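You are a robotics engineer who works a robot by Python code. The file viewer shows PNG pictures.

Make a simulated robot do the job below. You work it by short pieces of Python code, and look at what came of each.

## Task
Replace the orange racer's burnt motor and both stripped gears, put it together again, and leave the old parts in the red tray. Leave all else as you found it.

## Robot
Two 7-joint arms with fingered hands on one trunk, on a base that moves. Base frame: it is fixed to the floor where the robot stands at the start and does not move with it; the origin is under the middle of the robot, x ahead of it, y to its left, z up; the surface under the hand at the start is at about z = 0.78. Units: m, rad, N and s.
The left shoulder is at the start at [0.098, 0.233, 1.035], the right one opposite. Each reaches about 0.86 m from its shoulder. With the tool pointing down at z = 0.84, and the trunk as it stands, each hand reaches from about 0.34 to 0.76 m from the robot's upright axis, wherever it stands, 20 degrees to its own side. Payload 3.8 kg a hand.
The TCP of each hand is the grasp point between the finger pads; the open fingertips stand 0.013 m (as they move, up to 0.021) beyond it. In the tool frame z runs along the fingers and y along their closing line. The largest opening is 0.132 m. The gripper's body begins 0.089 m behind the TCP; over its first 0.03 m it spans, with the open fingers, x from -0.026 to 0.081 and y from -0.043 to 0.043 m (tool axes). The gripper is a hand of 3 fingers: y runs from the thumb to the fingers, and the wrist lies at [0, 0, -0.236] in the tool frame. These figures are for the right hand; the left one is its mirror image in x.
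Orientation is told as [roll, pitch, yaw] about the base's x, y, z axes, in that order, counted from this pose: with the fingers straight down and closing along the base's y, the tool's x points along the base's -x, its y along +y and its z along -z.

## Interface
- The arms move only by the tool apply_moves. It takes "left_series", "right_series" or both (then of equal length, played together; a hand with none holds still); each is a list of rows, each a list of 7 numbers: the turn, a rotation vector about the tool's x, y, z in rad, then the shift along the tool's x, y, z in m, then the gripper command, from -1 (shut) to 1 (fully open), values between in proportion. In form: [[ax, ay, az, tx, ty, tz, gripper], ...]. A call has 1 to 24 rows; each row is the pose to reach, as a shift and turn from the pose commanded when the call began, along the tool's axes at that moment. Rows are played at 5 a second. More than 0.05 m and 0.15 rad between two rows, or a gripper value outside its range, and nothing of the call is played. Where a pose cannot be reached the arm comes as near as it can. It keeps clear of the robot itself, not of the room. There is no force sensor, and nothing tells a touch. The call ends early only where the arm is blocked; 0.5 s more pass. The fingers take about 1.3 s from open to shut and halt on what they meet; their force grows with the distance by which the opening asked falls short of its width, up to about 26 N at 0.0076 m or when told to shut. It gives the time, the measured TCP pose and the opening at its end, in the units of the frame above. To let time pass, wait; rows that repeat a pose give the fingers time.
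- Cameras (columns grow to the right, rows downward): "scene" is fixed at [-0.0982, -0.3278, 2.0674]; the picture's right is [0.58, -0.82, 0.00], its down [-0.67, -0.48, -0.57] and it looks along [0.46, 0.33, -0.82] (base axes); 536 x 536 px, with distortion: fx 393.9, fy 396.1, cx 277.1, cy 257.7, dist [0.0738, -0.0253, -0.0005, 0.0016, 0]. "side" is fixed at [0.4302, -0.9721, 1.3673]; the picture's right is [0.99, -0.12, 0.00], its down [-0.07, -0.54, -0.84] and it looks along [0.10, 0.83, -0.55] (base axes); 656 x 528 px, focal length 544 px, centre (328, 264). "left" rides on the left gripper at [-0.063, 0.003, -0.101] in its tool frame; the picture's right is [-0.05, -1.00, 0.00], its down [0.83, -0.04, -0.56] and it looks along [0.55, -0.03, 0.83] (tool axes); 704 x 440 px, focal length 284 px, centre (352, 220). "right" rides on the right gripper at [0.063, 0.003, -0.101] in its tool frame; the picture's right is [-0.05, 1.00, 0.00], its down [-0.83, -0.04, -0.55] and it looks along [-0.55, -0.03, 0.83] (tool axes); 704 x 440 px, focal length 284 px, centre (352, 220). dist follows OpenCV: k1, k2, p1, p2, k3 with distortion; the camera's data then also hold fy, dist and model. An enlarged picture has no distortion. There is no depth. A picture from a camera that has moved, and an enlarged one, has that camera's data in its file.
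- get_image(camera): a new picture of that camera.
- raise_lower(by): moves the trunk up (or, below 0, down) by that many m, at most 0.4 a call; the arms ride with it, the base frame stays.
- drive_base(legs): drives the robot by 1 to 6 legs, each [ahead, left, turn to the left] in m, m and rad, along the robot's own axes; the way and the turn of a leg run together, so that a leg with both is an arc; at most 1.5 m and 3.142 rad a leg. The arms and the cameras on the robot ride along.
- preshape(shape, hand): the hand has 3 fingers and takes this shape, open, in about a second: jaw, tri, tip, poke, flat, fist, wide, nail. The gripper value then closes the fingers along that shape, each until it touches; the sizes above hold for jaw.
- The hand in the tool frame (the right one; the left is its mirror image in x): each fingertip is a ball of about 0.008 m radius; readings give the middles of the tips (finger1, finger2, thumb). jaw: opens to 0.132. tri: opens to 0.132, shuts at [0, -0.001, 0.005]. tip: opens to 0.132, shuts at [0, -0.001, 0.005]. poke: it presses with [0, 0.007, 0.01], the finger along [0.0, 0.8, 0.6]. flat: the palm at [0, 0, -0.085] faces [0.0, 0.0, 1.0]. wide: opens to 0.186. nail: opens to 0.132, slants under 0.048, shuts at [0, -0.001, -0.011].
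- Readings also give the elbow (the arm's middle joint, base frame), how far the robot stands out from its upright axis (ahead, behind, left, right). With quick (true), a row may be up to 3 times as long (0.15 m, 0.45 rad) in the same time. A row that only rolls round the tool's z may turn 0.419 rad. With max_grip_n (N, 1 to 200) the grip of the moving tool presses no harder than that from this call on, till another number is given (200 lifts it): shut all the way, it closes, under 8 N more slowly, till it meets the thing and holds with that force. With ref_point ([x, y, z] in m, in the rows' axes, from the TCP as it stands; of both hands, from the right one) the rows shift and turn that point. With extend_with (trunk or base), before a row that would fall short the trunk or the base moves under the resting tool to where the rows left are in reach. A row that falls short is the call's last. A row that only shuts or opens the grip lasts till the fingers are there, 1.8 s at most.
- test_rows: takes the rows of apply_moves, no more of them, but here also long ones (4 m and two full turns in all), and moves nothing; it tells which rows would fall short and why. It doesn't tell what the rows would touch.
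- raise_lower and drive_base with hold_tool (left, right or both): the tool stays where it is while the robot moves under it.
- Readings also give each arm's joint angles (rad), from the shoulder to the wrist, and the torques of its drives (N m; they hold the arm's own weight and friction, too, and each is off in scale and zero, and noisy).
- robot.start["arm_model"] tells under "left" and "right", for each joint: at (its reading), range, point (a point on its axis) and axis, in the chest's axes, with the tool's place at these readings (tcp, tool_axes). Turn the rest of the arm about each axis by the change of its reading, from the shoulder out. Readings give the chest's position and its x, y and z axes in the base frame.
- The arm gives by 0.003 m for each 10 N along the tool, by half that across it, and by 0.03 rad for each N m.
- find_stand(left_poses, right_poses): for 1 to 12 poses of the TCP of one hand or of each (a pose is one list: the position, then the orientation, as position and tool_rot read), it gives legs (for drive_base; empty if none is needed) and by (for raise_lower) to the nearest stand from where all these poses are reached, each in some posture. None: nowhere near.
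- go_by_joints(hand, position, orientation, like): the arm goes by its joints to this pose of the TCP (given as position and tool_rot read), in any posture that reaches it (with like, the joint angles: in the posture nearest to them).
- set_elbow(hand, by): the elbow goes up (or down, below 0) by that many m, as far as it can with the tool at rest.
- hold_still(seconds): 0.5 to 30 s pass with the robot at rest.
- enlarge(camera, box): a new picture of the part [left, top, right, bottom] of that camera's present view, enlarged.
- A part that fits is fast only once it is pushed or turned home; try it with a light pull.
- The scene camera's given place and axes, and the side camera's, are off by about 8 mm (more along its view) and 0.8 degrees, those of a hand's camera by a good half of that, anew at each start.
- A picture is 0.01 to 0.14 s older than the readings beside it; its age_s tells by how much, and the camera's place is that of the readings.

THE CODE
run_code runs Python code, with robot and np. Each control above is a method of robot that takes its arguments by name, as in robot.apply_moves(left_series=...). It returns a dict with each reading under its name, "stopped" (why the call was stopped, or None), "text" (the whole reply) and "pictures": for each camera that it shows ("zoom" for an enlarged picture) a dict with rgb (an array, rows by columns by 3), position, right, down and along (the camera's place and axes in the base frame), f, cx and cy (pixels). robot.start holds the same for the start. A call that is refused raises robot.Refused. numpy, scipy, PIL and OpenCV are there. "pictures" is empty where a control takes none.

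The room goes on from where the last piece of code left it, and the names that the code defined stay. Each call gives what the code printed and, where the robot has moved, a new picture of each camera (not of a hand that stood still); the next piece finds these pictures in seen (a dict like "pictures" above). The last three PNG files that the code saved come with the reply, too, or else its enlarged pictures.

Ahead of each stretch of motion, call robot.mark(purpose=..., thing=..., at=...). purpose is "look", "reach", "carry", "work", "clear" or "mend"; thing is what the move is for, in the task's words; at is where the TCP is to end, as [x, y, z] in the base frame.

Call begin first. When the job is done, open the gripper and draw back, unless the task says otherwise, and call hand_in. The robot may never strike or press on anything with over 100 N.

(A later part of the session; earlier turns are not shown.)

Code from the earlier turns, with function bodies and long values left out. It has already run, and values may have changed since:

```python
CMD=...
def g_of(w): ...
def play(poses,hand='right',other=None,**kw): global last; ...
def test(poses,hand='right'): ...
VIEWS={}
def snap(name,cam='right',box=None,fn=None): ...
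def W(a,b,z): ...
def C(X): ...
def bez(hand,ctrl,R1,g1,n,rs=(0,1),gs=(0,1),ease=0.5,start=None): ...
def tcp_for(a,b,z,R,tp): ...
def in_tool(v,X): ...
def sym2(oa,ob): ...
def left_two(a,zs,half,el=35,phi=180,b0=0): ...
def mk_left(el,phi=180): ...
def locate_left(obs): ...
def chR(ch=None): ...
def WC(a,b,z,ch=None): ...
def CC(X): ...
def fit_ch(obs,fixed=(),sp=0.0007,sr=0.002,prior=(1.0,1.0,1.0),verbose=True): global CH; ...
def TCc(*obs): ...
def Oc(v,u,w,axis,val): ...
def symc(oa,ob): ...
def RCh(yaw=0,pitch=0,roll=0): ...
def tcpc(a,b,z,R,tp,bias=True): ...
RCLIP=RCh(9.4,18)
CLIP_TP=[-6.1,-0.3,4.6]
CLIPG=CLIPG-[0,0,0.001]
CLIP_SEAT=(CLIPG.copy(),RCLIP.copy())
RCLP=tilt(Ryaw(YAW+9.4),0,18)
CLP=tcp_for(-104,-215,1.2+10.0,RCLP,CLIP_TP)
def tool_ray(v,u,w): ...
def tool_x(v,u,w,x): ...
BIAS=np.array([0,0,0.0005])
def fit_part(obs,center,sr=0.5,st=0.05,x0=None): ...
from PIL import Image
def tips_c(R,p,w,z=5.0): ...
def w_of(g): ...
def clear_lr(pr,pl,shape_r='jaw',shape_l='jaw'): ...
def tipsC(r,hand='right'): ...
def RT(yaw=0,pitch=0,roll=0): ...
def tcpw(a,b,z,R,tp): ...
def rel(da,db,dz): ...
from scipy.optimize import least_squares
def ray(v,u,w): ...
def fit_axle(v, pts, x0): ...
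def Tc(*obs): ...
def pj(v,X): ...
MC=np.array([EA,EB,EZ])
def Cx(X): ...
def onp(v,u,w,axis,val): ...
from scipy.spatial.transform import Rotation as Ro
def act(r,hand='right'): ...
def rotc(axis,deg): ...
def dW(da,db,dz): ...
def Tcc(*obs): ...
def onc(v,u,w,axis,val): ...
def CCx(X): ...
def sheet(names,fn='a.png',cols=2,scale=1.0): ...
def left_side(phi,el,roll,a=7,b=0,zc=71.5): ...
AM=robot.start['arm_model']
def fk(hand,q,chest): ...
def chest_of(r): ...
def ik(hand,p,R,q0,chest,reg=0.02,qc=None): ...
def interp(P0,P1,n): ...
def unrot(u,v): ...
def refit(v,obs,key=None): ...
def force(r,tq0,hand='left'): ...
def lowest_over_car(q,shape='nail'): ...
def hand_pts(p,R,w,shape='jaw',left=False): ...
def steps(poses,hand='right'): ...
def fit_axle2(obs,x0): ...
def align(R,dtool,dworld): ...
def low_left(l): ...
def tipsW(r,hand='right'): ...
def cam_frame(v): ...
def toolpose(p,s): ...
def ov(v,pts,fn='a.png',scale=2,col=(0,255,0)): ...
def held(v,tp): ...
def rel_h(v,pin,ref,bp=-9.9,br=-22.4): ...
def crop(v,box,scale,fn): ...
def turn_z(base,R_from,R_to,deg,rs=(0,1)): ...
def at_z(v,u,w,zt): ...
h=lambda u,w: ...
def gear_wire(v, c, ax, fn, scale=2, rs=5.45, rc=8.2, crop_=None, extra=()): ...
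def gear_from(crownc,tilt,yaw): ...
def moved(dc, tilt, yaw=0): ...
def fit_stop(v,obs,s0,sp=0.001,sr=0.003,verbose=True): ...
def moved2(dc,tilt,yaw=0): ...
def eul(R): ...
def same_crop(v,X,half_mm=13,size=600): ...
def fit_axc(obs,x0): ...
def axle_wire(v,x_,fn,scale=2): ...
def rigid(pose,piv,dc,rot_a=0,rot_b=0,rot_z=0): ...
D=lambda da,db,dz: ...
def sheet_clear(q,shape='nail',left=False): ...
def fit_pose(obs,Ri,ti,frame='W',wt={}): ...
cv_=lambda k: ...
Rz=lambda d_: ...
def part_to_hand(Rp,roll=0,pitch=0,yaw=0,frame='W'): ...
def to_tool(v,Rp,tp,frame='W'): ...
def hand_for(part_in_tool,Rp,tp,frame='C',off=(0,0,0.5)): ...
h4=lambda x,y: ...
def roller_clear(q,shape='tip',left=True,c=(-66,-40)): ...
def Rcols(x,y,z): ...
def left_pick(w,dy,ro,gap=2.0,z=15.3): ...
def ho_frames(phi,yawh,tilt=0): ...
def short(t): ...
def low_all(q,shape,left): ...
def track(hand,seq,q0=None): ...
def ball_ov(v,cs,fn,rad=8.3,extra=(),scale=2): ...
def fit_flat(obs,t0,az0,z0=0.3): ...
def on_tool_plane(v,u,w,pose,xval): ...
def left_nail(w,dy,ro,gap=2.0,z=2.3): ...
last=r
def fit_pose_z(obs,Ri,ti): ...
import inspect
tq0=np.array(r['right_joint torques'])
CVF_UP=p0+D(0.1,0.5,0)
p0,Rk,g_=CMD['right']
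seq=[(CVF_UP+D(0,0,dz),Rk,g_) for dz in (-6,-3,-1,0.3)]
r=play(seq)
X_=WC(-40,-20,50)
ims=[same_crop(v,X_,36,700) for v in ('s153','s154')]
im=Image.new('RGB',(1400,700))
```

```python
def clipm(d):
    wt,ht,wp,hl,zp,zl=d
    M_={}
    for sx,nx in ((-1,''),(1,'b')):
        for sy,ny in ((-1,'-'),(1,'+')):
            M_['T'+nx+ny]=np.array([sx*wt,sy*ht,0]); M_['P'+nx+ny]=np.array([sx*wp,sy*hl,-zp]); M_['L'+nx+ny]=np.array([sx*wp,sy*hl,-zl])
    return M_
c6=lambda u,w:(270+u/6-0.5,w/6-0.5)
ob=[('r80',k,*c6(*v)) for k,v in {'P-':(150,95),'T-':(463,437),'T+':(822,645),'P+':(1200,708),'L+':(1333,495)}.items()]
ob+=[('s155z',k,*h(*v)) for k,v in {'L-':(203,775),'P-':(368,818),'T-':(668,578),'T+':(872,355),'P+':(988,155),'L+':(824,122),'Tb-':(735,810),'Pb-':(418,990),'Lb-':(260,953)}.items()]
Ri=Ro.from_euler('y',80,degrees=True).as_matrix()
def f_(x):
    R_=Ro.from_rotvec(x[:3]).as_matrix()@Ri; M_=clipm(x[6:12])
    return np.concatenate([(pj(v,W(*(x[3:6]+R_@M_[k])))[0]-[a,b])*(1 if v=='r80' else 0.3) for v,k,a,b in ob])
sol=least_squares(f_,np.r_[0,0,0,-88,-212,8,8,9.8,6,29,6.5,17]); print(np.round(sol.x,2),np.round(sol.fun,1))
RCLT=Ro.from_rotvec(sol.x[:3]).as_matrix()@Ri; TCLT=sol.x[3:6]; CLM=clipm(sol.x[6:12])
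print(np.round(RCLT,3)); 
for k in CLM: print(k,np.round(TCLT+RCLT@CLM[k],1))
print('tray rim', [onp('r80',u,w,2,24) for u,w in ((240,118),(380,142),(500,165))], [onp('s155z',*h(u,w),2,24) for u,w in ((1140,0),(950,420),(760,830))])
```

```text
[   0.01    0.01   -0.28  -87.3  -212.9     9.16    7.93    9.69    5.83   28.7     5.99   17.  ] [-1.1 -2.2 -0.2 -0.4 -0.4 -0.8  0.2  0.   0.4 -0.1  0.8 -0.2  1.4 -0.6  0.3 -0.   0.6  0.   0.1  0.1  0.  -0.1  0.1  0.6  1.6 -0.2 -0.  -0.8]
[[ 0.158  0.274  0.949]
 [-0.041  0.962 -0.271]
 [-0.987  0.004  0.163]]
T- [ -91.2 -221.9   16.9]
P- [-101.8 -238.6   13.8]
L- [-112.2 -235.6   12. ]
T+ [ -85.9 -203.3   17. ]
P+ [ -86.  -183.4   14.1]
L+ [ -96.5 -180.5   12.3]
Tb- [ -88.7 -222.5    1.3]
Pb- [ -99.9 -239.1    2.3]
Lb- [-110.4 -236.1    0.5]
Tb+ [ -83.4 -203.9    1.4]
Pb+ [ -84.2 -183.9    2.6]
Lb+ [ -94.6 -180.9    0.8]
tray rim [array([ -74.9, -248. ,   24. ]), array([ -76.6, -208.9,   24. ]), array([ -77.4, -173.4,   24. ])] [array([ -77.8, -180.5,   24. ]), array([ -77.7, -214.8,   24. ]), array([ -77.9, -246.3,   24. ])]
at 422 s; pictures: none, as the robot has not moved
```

```python
RCK=rotc('z',-15.9)@RT(9.6,2)
gc=TCLT+RCLT@np.array([-2.3,0,-13.0]); print(gc)
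CLK=tcpw(*gc,RCK,CLIP_TP); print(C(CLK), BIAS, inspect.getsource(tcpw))
# clip in right tool
CL_R=(RCK.T@MC.T@RCLT, RCK.T@(W(*TCLT)-(CLK+BIAS))*1000); print(np.round(CL_R[0],2),np.round(CL_R[1],1))
LINCL=Rcols([0,1,0],[1,0,0],[0,0,-1])
qR0=np.array(last['right_joint angles']); qL0=np.array(last['left_joint angles'])
def clip_R(az,el):
    # clip frame in table axes: top normal at azimuth az (from +a towards +b), elevation el
    return Rz(az)@Ro.from_euler('y',90-el,degrees=True).as_matrix()
Mlc=np.array([[0,1,0],[1,0,0],[0,0,-1.]]).T
pick=(CLK,RCK,g_of(57))
qpick=track('right',bez('right',[CLK+dW(0,100,120),CLK],RCK,None,20))[0]
for pos in ((-70,-80,140),(-60,-40,150),(-80,-110,130)):
  for az in (45,60,75,90):
    for el in (35,45,55):
        Rc_=clip_R(az,el); pR,RR_=hand_for(CL_R,Rc_,pos,'W',off=(0,0,0))
        RL2=MC.T@Rc_@Mlc; pL=W(*pos)+RL2@np.array([0,0,0.005])
        sR=bez('right',[pR],RR_,None,15,start=pick); sL=bez('left',[pL],RL2,None,12)
        tR=track('right',sR,qpick); tL=track('left',sL,qL0)
        print(pos,az,el,'R',tR[1],tR[2],'L',tL[1],tL[2],'clear',clear_lr((pR,RR_,g_of(57)),(pL,RL2,g_of(24)),'tip','nail')[0],low_all((pR,RR_,g_of(57)),'tip',False),low_all((pL,RL2,g_of(24)),'nail',True),sheet_clear((pL,RL2,g_of(24)),'nail',True))
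```

```text
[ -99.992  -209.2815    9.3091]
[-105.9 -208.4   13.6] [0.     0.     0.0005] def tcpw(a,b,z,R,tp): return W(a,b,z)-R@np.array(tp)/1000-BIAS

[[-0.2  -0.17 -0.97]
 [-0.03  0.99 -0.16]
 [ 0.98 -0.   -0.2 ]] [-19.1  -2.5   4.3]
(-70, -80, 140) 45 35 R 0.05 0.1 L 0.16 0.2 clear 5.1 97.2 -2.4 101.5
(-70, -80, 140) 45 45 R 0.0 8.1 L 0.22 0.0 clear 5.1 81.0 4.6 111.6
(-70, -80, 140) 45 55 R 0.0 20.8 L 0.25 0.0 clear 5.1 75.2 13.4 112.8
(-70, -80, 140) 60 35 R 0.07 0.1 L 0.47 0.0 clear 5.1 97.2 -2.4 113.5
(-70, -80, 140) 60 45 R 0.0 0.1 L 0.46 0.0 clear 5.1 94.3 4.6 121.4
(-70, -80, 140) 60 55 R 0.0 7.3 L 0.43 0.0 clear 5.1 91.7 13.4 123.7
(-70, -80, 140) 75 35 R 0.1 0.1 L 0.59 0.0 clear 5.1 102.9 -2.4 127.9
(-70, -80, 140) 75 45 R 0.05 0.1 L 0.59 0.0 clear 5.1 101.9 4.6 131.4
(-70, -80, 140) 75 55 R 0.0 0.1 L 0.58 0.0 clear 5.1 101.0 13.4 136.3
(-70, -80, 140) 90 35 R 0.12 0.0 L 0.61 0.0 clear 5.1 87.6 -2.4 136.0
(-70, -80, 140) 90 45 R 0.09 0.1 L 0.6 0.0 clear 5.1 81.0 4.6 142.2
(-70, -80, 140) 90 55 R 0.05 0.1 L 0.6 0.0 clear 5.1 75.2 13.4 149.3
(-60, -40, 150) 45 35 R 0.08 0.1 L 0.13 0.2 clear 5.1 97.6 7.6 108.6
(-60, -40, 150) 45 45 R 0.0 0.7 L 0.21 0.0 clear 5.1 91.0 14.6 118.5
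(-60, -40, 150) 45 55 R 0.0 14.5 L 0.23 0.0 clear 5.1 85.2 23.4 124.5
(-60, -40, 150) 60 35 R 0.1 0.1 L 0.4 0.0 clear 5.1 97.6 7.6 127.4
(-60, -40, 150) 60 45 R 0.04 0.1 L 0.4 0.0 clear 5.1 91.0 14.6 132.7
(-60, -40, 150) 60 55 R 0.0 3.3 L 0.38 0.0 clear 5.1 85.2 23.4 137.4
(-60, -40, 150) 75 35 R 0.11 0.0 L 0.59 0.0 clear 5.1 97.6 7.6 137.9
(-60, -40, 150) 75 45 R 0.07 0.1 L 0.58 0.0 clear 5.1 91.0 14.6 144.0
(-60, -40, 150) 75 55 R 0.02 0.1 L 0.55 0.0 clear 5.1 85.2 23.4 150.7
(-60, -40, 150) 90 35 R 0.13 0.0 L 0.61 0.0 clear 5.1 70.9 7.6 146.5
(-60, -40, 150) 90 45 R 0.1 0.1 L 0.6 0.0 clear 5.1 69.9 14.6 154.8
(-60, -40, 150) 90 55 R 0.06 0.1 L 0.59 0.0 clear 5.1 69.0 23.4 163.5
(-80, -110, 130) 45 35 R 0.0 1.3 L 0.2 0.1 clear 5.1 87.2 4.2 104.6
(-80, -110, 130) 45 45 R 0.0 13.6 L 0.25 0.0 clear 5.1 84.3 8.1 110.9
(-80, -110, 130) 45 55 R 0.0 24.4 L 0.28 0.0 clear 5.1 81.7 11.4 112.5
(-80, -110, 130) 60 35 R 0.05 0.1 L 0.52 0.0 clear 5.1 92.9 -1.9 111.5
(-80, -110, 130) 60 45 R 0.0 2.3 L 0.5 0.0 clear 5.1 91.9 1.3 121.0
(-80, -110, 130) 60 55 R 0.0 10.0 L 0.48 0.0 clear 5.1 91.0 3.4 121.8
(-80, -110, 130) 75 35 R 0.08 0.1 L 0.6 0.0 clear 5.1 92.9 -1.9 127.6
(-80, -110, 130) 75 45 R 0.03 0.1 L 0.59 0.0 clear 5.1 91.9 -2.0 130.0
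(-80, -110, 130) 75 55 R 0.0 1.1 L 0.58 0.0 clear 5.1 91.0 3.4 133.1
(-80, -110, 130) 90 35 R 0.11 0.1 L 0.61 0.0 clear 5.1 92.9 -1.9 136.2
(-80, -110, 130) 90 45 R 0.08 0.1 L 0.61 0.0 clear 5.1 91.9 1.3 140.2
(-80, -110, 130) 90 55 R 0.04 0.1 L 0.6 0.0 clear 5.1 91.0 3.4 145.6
at 422 s; pictures: none, as the robot has not moved
```

```python
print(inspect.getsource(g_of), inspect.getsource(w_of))
pick=(CLK,RCK,g_of(0.057))
for pos in ((-70,-80,140),(-50,-40,150),(-50,-60,120)):
  for az in (75,90,105):
    for el in (25,35,45):
        Rc_=clip_R(az,el); pR,RR_=hand_for(CL_R,Rc_,pos,'W',off=(0,0,0))
        RL2=MC.T@Rc_@Mlc; pL=W(*pos)+RL2@np.array([0,0,0.005])
        sR=bez('right',[pR],RR_,None,15,start=pick); sL=bez('left',[pL],RL2,None,12)
        tR=track('right',sR,qpick); tL=track('left',sL,qL0)
        qr=(pR,RR_,g_of(.057)); ql=(pL,RL2,g_of(.024))
        print(pos,az,el,'R',np.round(tR[0],2),tR[1],'L',tL[1],'clear',clear_lr(qr,ql,'tip','nail')[0],low_all(qr,'tip',False),low_all(ql,'nail',True),sheet_clear(qr,'tip'))
print(AM['right']['range'])
```

```text
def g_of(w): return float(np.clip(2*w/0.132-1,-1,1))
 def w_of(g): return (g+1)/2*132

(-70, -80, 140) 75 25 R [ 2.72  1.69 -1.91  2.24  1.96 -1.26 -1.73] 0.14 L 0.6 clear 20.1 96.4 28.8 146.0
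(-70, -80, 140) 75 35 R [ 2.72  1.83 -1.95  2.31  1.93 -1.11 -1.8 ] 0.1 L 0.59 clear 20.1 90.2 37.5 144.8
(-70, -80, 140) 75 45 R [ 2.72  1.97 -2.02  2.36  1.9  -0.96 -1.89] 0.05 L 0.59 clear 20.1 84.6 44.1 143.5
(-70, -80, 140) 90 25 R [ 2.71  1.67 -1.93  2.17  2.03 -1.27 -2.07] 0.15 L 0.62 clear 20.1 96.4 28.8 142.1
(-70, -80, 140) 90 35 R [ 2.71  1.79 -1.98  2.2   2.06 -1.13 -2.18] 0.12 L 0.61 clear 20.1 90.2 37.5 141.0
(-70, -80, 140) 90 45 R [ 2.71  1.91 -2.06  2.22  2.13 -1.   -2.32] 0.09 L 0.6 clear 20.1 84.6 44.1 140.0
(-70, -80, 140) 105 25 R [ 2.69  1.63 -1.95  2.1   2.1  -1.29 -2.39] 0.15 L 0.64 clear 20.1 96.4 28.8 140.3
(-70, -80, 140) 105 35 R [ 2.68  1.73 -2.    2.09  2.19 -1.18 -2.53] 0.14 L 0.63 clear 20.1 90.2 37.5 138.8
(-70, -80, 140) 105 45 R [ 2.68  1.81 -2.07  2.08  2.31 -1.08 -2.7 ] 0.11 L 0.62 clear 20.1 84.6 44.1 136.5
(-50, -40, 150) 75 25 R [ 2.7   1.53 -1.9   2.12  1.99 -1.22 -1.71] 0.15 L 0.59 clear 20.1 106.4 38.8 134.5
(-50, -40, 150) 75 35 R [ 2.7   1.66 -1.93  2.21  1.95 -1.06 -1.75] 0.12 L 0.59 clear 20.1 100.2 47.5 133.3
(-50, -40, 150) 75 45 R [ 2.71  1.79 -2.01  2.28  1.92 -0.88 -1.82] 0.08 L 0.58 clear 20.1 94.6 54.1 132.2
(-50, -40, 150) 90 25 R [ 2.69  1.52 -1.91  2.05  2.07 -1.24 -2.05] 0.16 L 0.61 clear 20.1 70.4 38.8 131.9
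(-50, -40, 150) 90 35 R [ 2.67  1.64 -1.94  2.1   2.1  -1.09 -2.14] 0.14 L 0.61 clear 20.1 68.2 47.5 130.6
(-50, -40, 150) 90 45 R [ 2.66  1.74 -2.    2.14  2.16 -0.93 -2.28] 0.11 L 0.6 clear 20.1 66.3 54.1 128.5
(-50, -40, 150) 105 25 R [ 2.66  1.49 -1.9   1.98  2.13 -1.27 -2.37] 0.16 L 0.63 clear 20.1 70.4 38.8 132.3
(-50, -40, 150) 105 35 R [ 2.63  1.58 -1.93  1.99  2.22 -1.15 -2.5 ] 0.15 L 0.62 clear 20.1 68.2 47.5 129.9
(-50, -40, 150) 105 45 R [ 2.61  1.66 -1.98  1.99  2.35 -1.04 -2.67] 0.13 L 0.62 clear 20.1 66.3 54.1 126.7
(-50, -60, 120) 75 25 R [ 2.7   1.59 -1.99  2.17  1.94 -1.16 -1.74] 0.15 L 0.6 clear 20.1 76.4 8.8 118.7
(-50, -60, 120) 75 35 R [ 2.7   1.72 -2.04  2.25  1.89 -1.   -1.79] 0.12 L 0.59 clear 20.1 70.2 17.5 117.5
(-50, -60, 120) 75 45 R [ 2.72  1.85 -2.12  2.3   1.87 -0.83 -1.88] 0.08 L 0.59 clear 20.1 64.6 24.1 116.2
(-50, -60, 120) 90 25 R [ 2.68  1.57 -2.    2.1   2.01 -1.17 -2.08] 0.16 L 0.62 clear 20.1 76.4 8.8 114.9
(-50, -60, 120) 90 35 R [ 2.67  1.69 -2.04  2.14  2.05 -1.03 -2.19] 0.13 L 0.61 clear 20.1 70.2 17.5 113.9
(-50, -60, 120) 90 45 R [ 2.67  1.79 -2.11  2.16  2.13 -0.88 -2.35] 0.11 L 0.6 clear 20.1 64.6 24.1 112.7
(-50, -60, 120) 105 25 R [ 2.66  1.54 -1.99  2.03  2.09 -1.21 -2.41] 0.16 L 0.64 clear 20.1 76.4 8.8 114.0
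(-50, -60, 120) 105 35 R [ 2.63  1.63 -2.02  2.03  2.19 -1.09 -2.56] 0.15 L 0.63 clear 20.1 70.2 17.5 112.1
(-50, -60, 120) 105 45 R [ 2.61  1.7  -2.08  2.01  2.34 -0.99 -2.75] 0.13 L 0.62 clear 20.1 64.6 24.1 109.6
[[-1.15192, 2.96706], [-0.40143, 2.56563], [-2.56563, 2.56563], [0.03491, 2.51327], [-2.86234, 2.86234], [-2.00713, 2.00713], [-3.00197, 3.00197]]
at 422 s; pictures: none, as the robot has not moved
```

```python
p0,Rk,g_=CMD['right']
pS=CVF_UP+D(0,0,-3.0)
hov=CLK+dW(0,0,50)
s1=[(CVF_UP+D(0,0,-1.6),Rk,g_),(pS,Rk,g_),(pS,Rk,g_of(0.032))]
s2=bez('right',[pS+dW(0,0,55),pS+dW(-10,-40,55),hov+dW(0,30,45),hov],RCK,g_of(0.07),17,rs=(0.25,0.9),gs=(0.3,0.8),start=s1[-1])
for q in s2: print(np.round(C(q[0]),1),lowest_over_car(q),round(w_of(q[2])))
print(steps(s1+s2)); test(s1+s2)
```

```text
[-36.9   1.5  65.5] 67.4 32
[-37.6  -1.   76.4] 78.3 32
[-39.7  -7.8  87.6] 89.5 32
[-43.6 -19.5  95.9] 97.8 32
[-48.8 -34.3 100.9] 102.9 32
[-54.6 -50.7 103.5] 105.5 36
[-60.9 -67.9 104.4] 106.4 40
[-67.3 -85.6 104.1] 108.0 45
[ -73.7 -103.4  102.8] 125.5 49
[ -80.  -120.9  100.6] None 54
[ -86.1 -138.    97.5] None 58
[ -91.6 -154.2   93.6] None 63
[ -96.5 -169.2   88.9] None 67
[-100.6 -182.6   83.5] None 70
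[-103.6 -193.9   77.2] None 70
[-105.3 -202.6   70.4] None 70
[-105.9 -208.4   63.6] None 70
(np.float64(0.018972693738641667), np.float64(0.01097158520862932))
every row is in reach
right fingertips at the last pose, as now bent (base frame): [[0.363, -0.298, 0.856], [0.385, -0.308, 0.855], [0.36, -0.335, 0.856]]
at 422 s; pictures: scene, side
```

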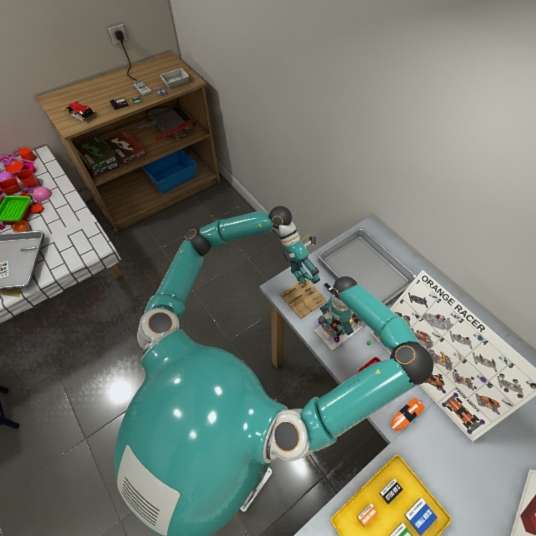

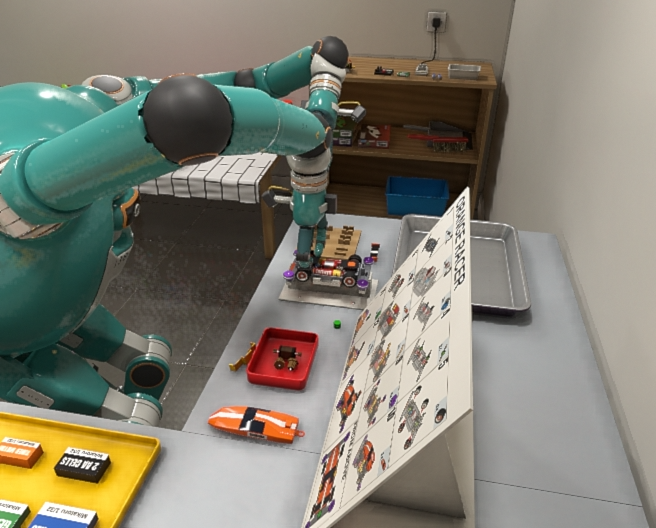

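```python
robot.mark(purpose='clear',thing='front gear cover',at=[float(x) for x in pS])
r=play(s1)
s2=bez('right',[pS+dW(0,0,55),pS+dW(-10,-40,55),hov+dW(0,30,45),hov],RCK,g_of(0.12),15,rs=(0.25,0.9),gs=(0.3,1.0))
robot.mark(purpose='reach',thing='yellow clip',at=[float(x) for x in CLK])
r=play(s2)
r=robot.preshape(shape='tip',hand='right'); CMD['right'][2]=1.0; last=r
snap('r156','right',[232,130,472,280]); ov('r156',[W(*(TCLT+RCLT@CLM[k])) for k in CLM if 'b' not in k],'a.png')
snap('s156','side',[275,240,385,320],'b.png')
```

```text
t 423.4 right pos [ 0.4962 -0.1368  0.8368] err mm [-0.1  1.   0.1] rot err mrad [-1. -4. -4.] w 0.0303 stopped None
t 426.9 right pos [ 0.3668 -0.3177  0.8425] err mm [-0.4 -0.1 -1.1] rot err mrad [ 2. -0. -1.] w 0.1172 stopped None
at 428 s; pictures: scene, right, side, a.png, b.png
```

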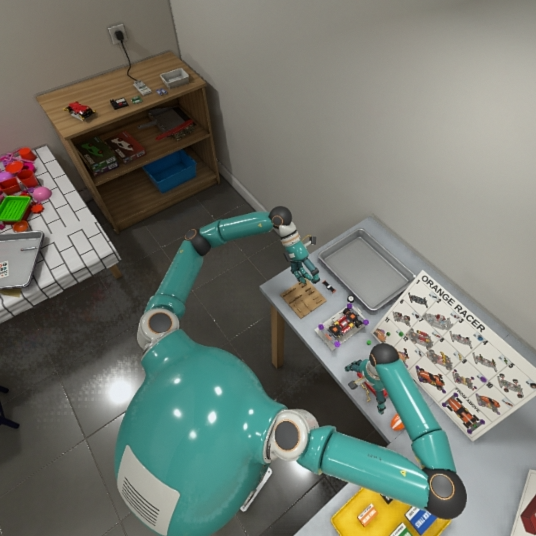

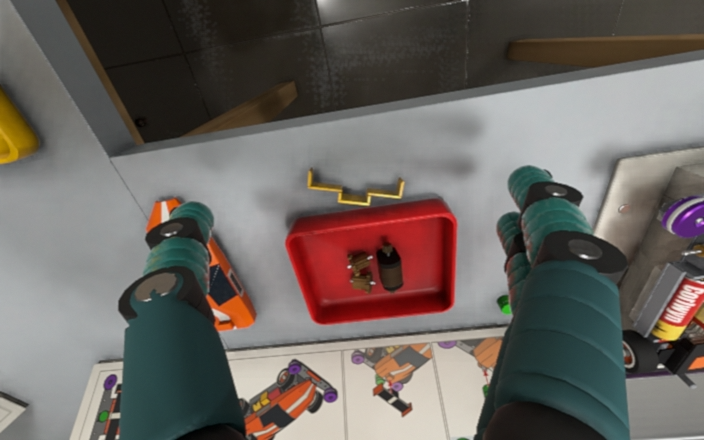

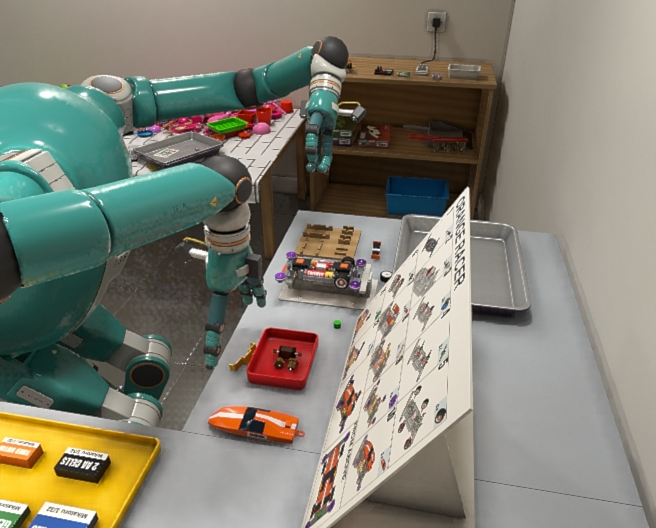

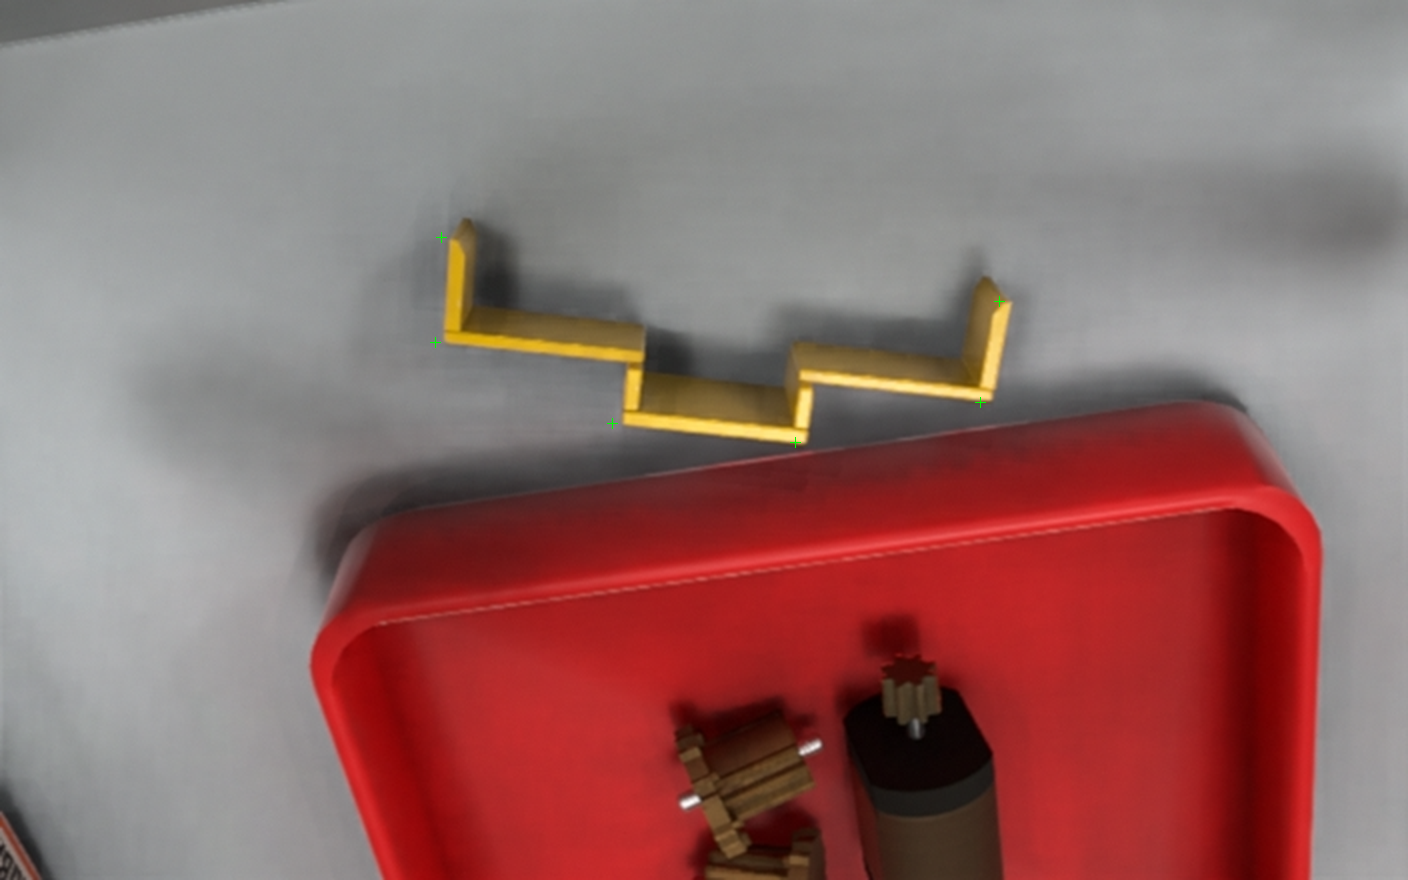

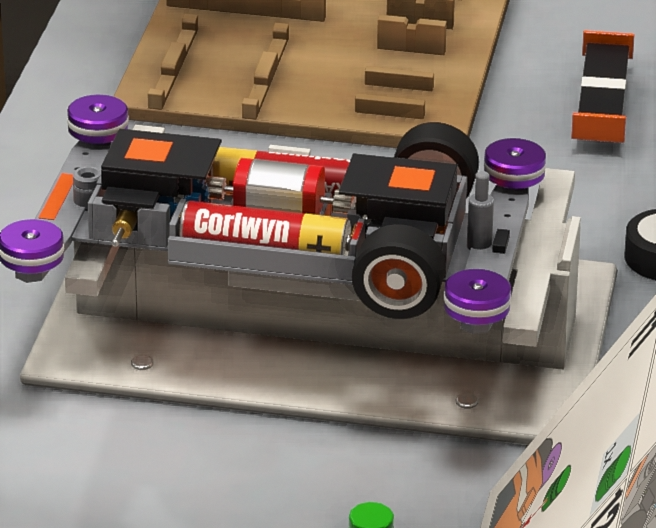

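```python
snap('s156a','side',[250,190,450,350],'a.png'); snap('c156','scene',[270,240,430,400],'b.png'); snap('l156','left',None,'c.png')
```

```text
at 428 s; pictures: a.png, b.png, c.png
```

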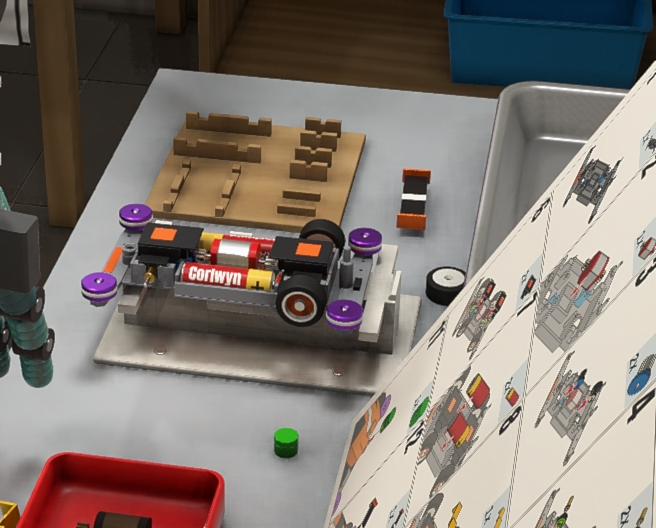

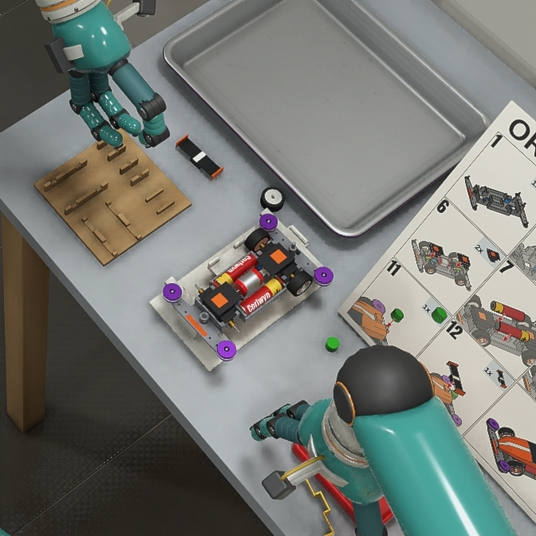

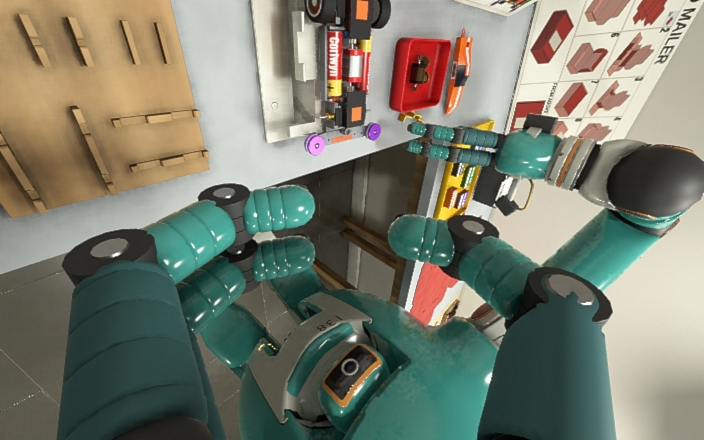

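```python
snap('c156a','scene',[150,280,406,536],'a.png'); snap('r156f','right'); Image.fromarray(VIEWS['r156f']['rgb']).resize((1408,880),Image.LANCZOS).save('b.png'); snap('s156b','side',[60,200,400,528],'c.png')
```

```text
at 428 s; pictures: a.png, b.png, c.png
```

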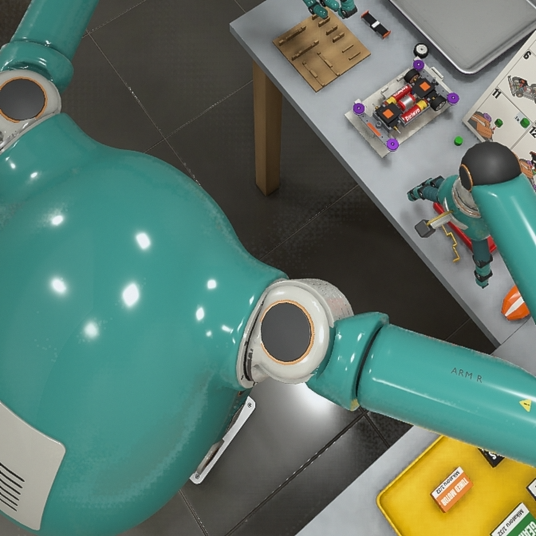

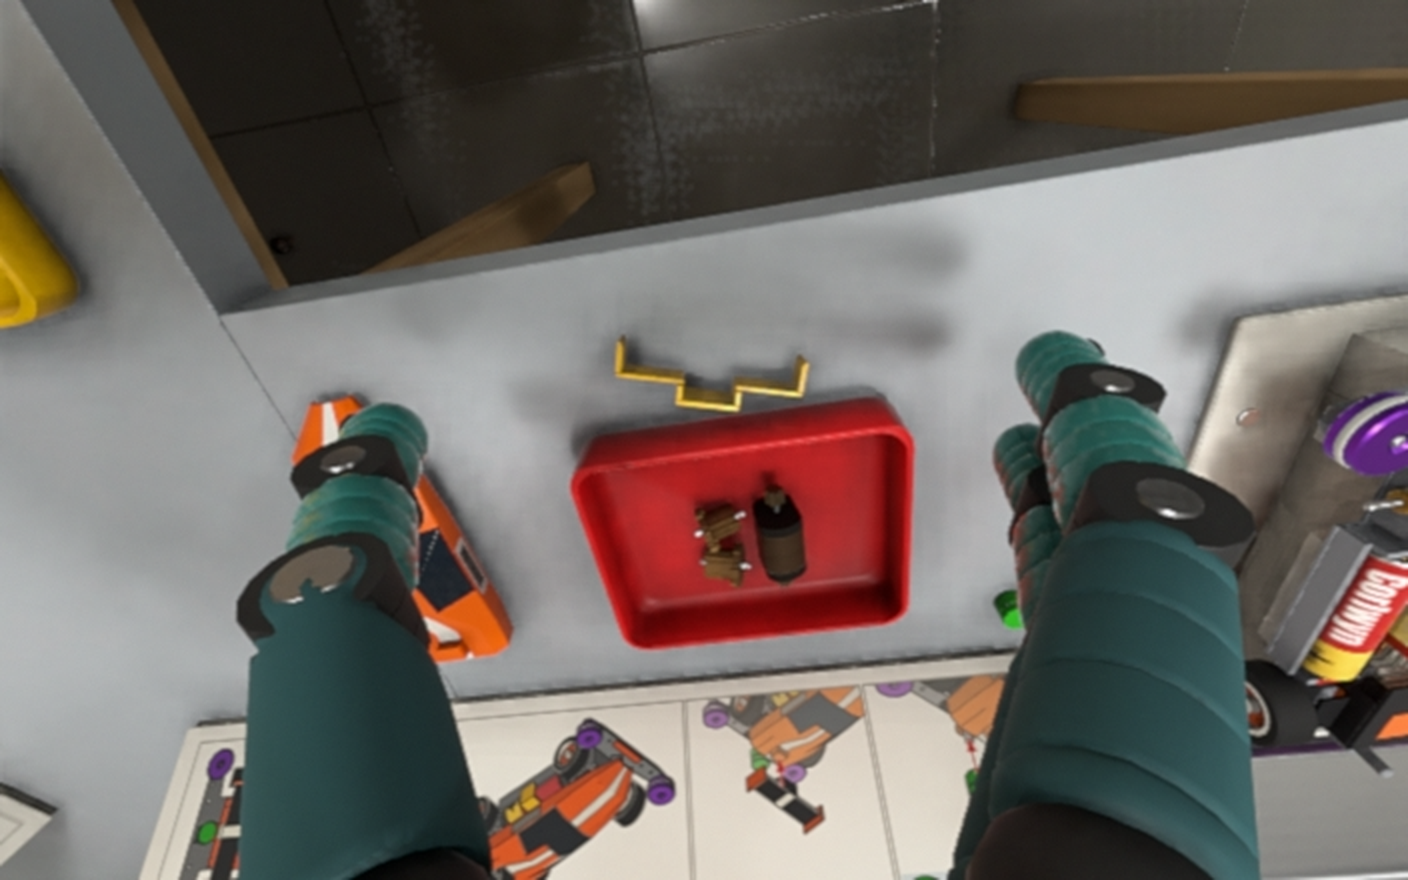

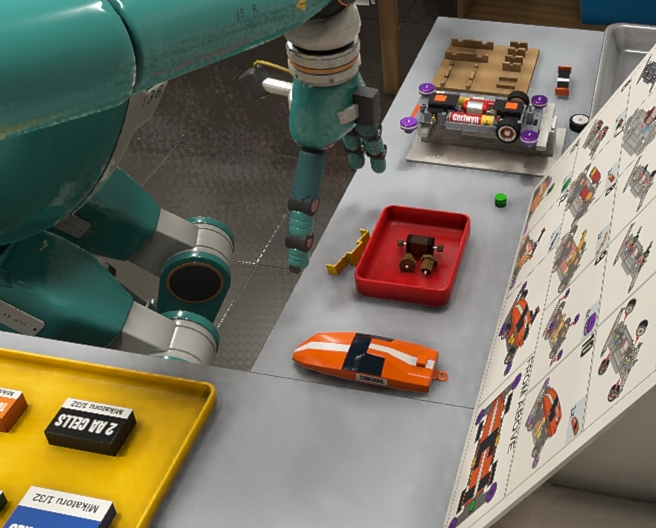

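```python
snap('r156w','right',[112,104,168,139],'a.png'); snap('r156x','right',[40,0,280,150],'b.png')
print(W(*onp('r156f',*h(281,243),2,-780+7)), onp('r156f',*h(281,243),2,-773))
print(last['text'])
```

```text
[ 0.1905 -0.9978  0.007 ] [ -70.1 -910.2 -773. ]
t: 427.9
left_position: [0.5132, -0.019, 0.9705]
left_tool_rot: [-0.785, 0.0, -0.3]
left_grip_width: 0.0286
left_shape: nail
left_fingertips: [[-0.0118, 0.0217, -0.0111], [0.012, 0.0226, -0.0111], [0.0007, -0.024, -0.012]]
left_joint angles: [1.885, 0.892, -0.805, 1.531, -1.086, 1.422, -0.766]
left_joint torques: [14.05, 6.82, 4.65, -0.27, 0.29, -0.45, 0.03]
left_elbow: [0.3984, 0.3576, 1.0172]
right_position: [0.3668, -0.3177, 0.8425]
right_tool_rot: [0.005, 0.033, -0.417]
right_grip_width: 0.1318
right_shape: tip
right_fingertips: [[0.0118, 0.0739, 0.0048], [-0.0126, 0.074, 0.0046], [0.0003, -0.0754, 0.0039]]
right_joint angles: [2.539, 1.892, -1.946, 2.351, 1.808, -1.426, -0.253]
right_joint torques: [4.39, -2.48, 3.98, -1.48, 0.09, -0.04, -0.01]
right_elbow: [0.1702, -0.5386, 1.1198]
trunk travel left (down, up): [-0.325, 0.157]
robot x, y, heading: [-0.0001, -0.0021, 0.001]
stands out: [0.627, 0.284, 0.436, 0.612]
chest position: [0.0507, 0.001, 1.0249]
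chest axes: [[0.8572, 0.0, -0.515], [0.0, 1.0, 0.0], [0.515, 0.0, 0.8572]]
at 428 s; pictures: a.png, b.png
```

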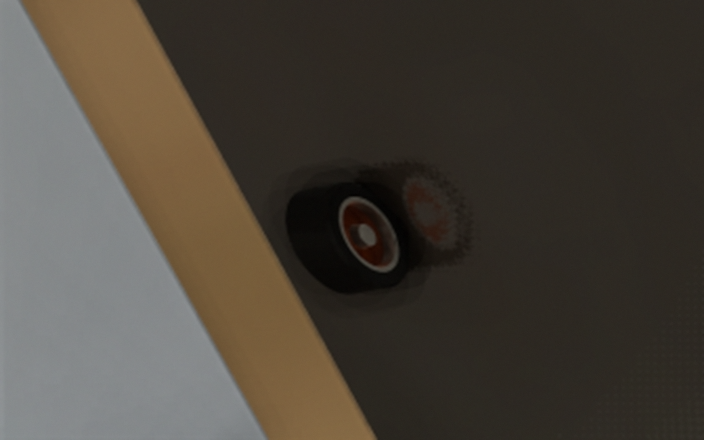

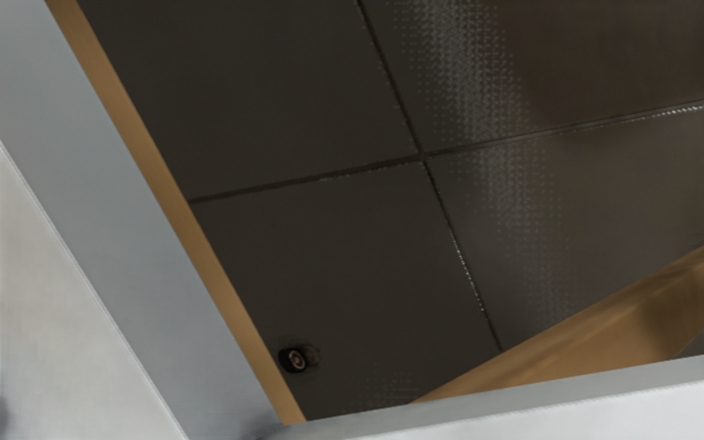

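```python
snap('c156f','scene',[0,0,536,536]); Image.fromarray(VIEWS['c156f']['rgb']).resize((1340,1340),Image.LANCZOS).save('a.png')
sheet(['side0','right0','left0','r0full','r1full','r2full'],'b.png')
print({k:v for k,v in robot.start.items() if k not in('pictures','arm_model','text')})
print(robot.start['text'][:3000])
```

```text
{'stopped': None, 't': 0.0, 'left_position': [0.5379, 0.0623, 1.0124], 'left_tool_rot': [-0.003, 0.001, -0.001], 'left_grip_width': 0.132, 'left_shape': 'jaw', 'left_fingertips': [[-0.0122, 0.074, 0.0047], [0.0123, 0.0745, 0.0048], [-0.0001, -0.0753, 0.0042]], 'left_joint angles': [2.29, 0.803, -1.051, 1.368, -1.372, 1.97, -0.417], 'left_joint torques': [14.07, 6.17, 4.05, -1.73, -0.03, -0.09, 0.01], 'left_elbow': [0.4005, 0.2986, 1.1276], 'right_position': [0.3432, -0.2755, 0.9818], 'right_tool_rot': [-0.002, -0.002, 0.001], 'right_grip_width': 0.1318, 'right_shape': 'jaw', 'right_fingertips': [[0.0125, 0.0736, 0.0044], [-0.0124, 0.0742, 0.005], [0.0006, -0.0751, 0.0042]], 'right_joint angles': [1.63, 1.587, -0.312, 2.267, 2.157, -2.011, -0.291], 'right_joint torques': [5.45, 4.43, 3.16, -3.28, 0.04, -0.03, 0.03], 'right_elbow': [0.2431, -0.5212, 1.08], 'trunk travel left (down, up)': [-0.325, 0.157], 'robot x, y, heading': [-0.0001, -0.0021, 0.001], 'stands out': [0.625, 0.283, 0.373, 0.591], 'chest position': [0.0507, -0.0008, 1.0247], 'chest axes': [[0.8578, 0.0, -0.514], [0.0, 1.0, 0.0], [0.514, 0.0, 0.8578]]}
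t: 0.0
left_position: [0.5379, 0.0623, 1.0124]
left_tool_rot: [-0.003, 0.001, -0.001]
left_grip_width: 0.132
left_shape: jaw
left_fingertips: [[-0.0122, 0.074, 0.0047], [0.0123, 0.0745, 0.0048], [-0.0001, -0.0753, 0.0042]]
left_joint angles: [2.29, 0.803, -1.051, 1.368, -1.372, 1.97, -0.417]
left_joint torques: [14.07, 6.17, 4.05, -1.73, -0.03, -0.09, 0.01]
left_elbow: [0.4005, 0.2986, 1.1276]
right_position: [0.3432, -0.2755, 0.9818]
right_tool_rot: [-0.002, -0.002, 0.001]
right_grip_width: 0.1318
right_shape: jaw
right_fingertips: [[0.0125, 0.0736, 0.0044], [-0.0124, 0.0742, 0.005], [0.0006, -0.0751, 0.0042]]
right_joint angles: [1.63, 1.587, -0.312, 2.267, 2.157, -2.011, -0.291]
right_joint torques: [5.45, 4.43, 3.16, -3.28, 0.04, -0.03, 0.03]
right_elbow: [0.2431, -0.5212, 1.08]
trunk travel left (down, up): [-0.325, 0.157]
robot x, y, heading: [-0.0001, -0.0021, 0.001]
stands out: [0.625, 0.283, 0.373, 0.591]
chest position: [0.0507, -0.0008, 1.0247]
chest axes: [[0.8578, 0.0, -0.514], [0.0, 1.0, 0.0], [0.514, 0.0, 0.8578]]
at 428 s; pictures: a.png, b.png
```

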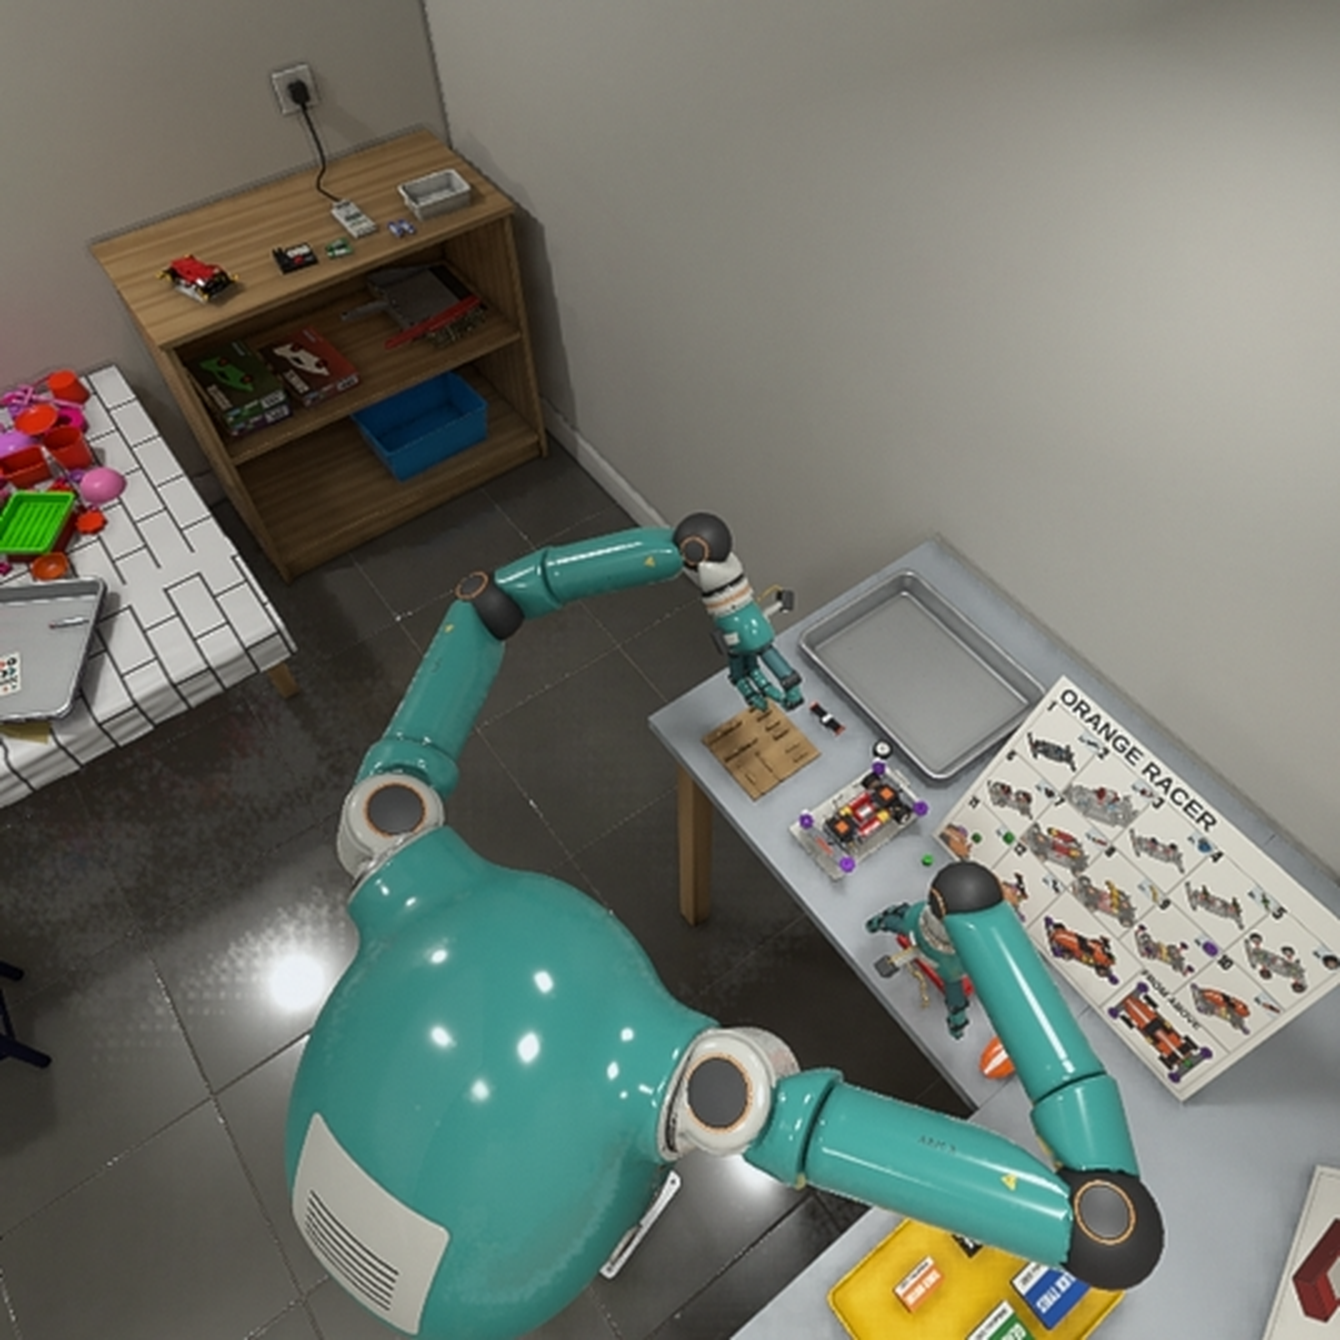

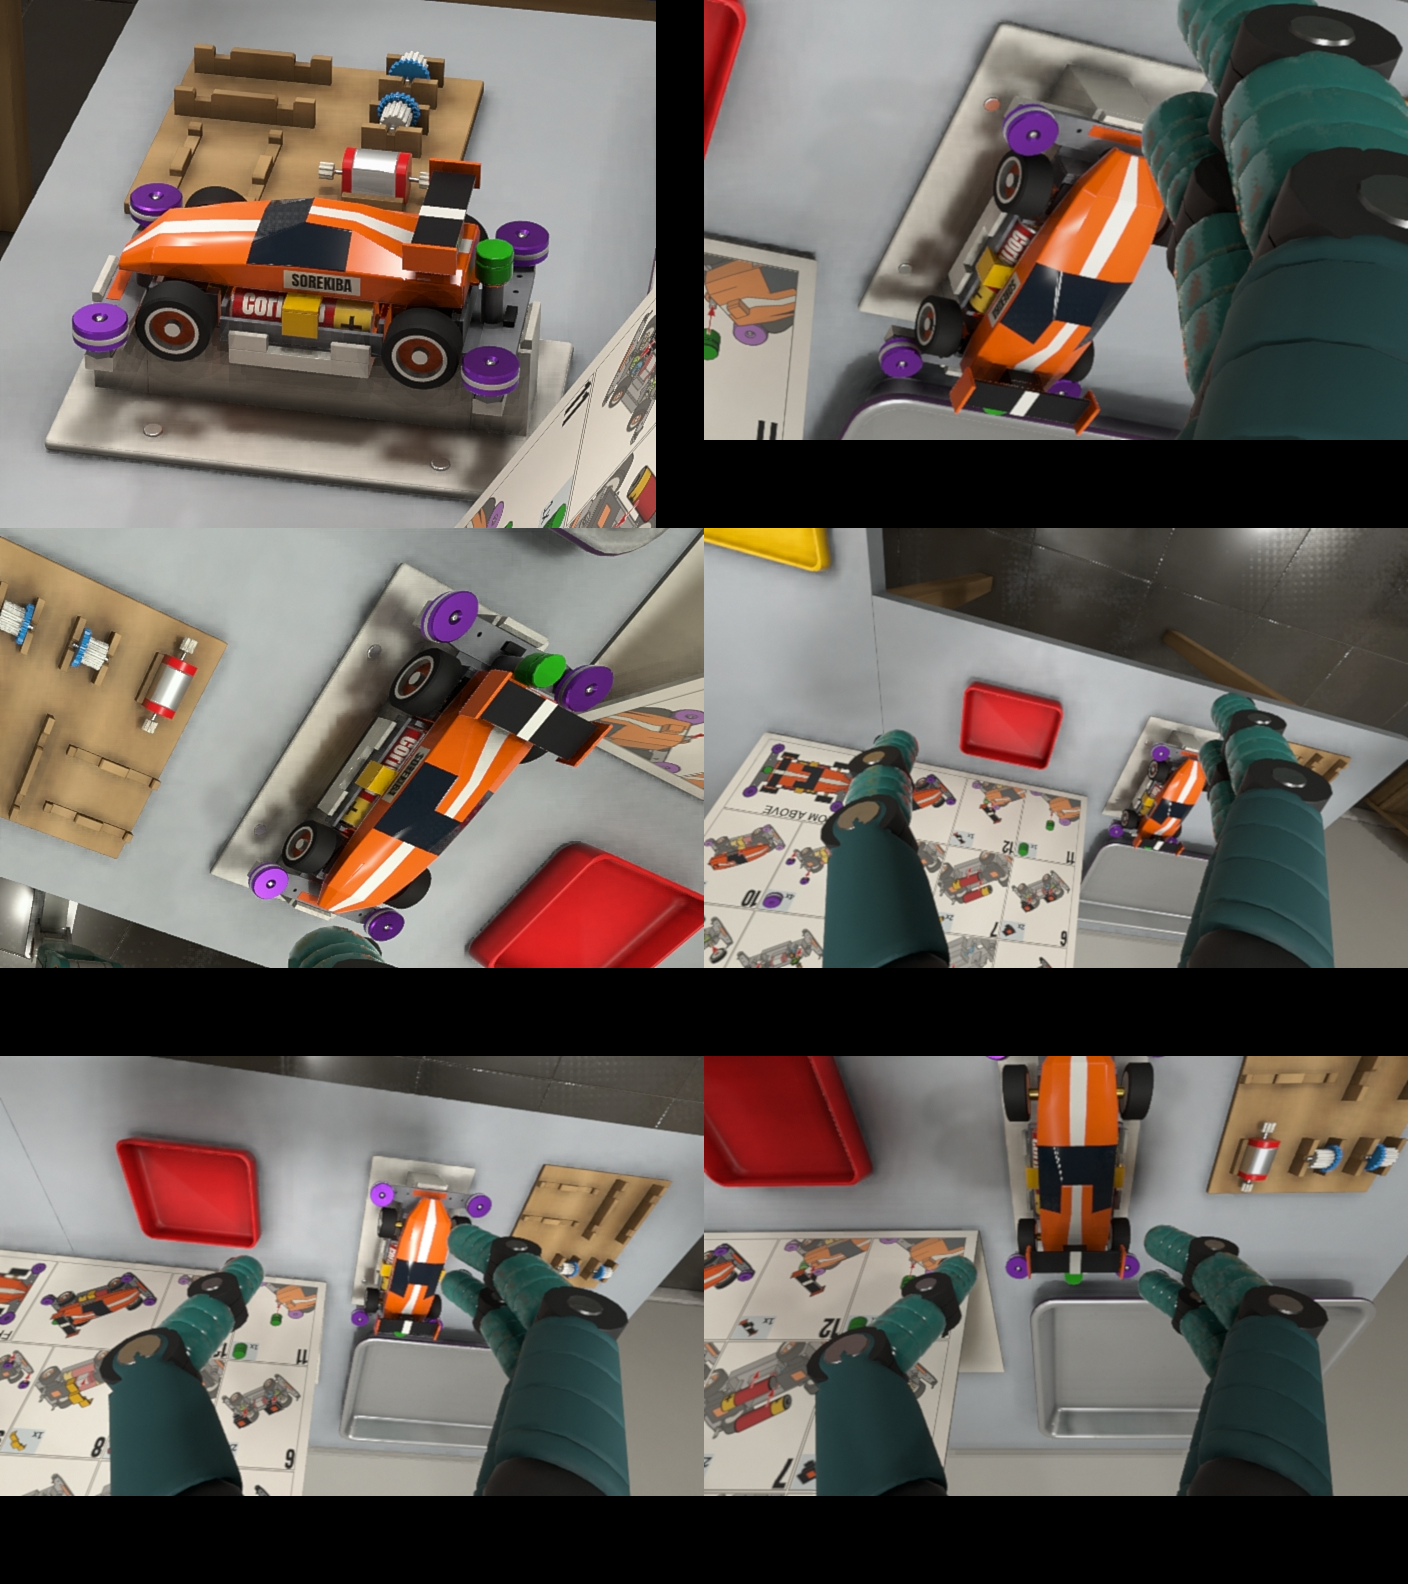

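```python
snap('l156a','left',[400,0,704,260],'a.png')
print([k for k in VIEWS if VIEWS[k]['cam']=='left' and abs(VIEWS[k]['f']-284)<3])
print([k for k in VIEWS if VIEWS[k]['cam']=='right' and abs(VIEWS[k]['f']-284)<3])
print(robot.find_stand(right_poses=[[0.19,-0.998,0.012,0,0,0]])['text'])
```

```text
['l0full', 'l7', 'l12', 'l59', 'l62', 'l138', 'l156']
['r0full', 'r1full', 'r2full', 'r54full', 'r70f', 'r71f', 'r75f', 'r110f', 'r150', 'r156f']
legs: None
by: None
at 428 s; pictures: scene, side, a.png
```

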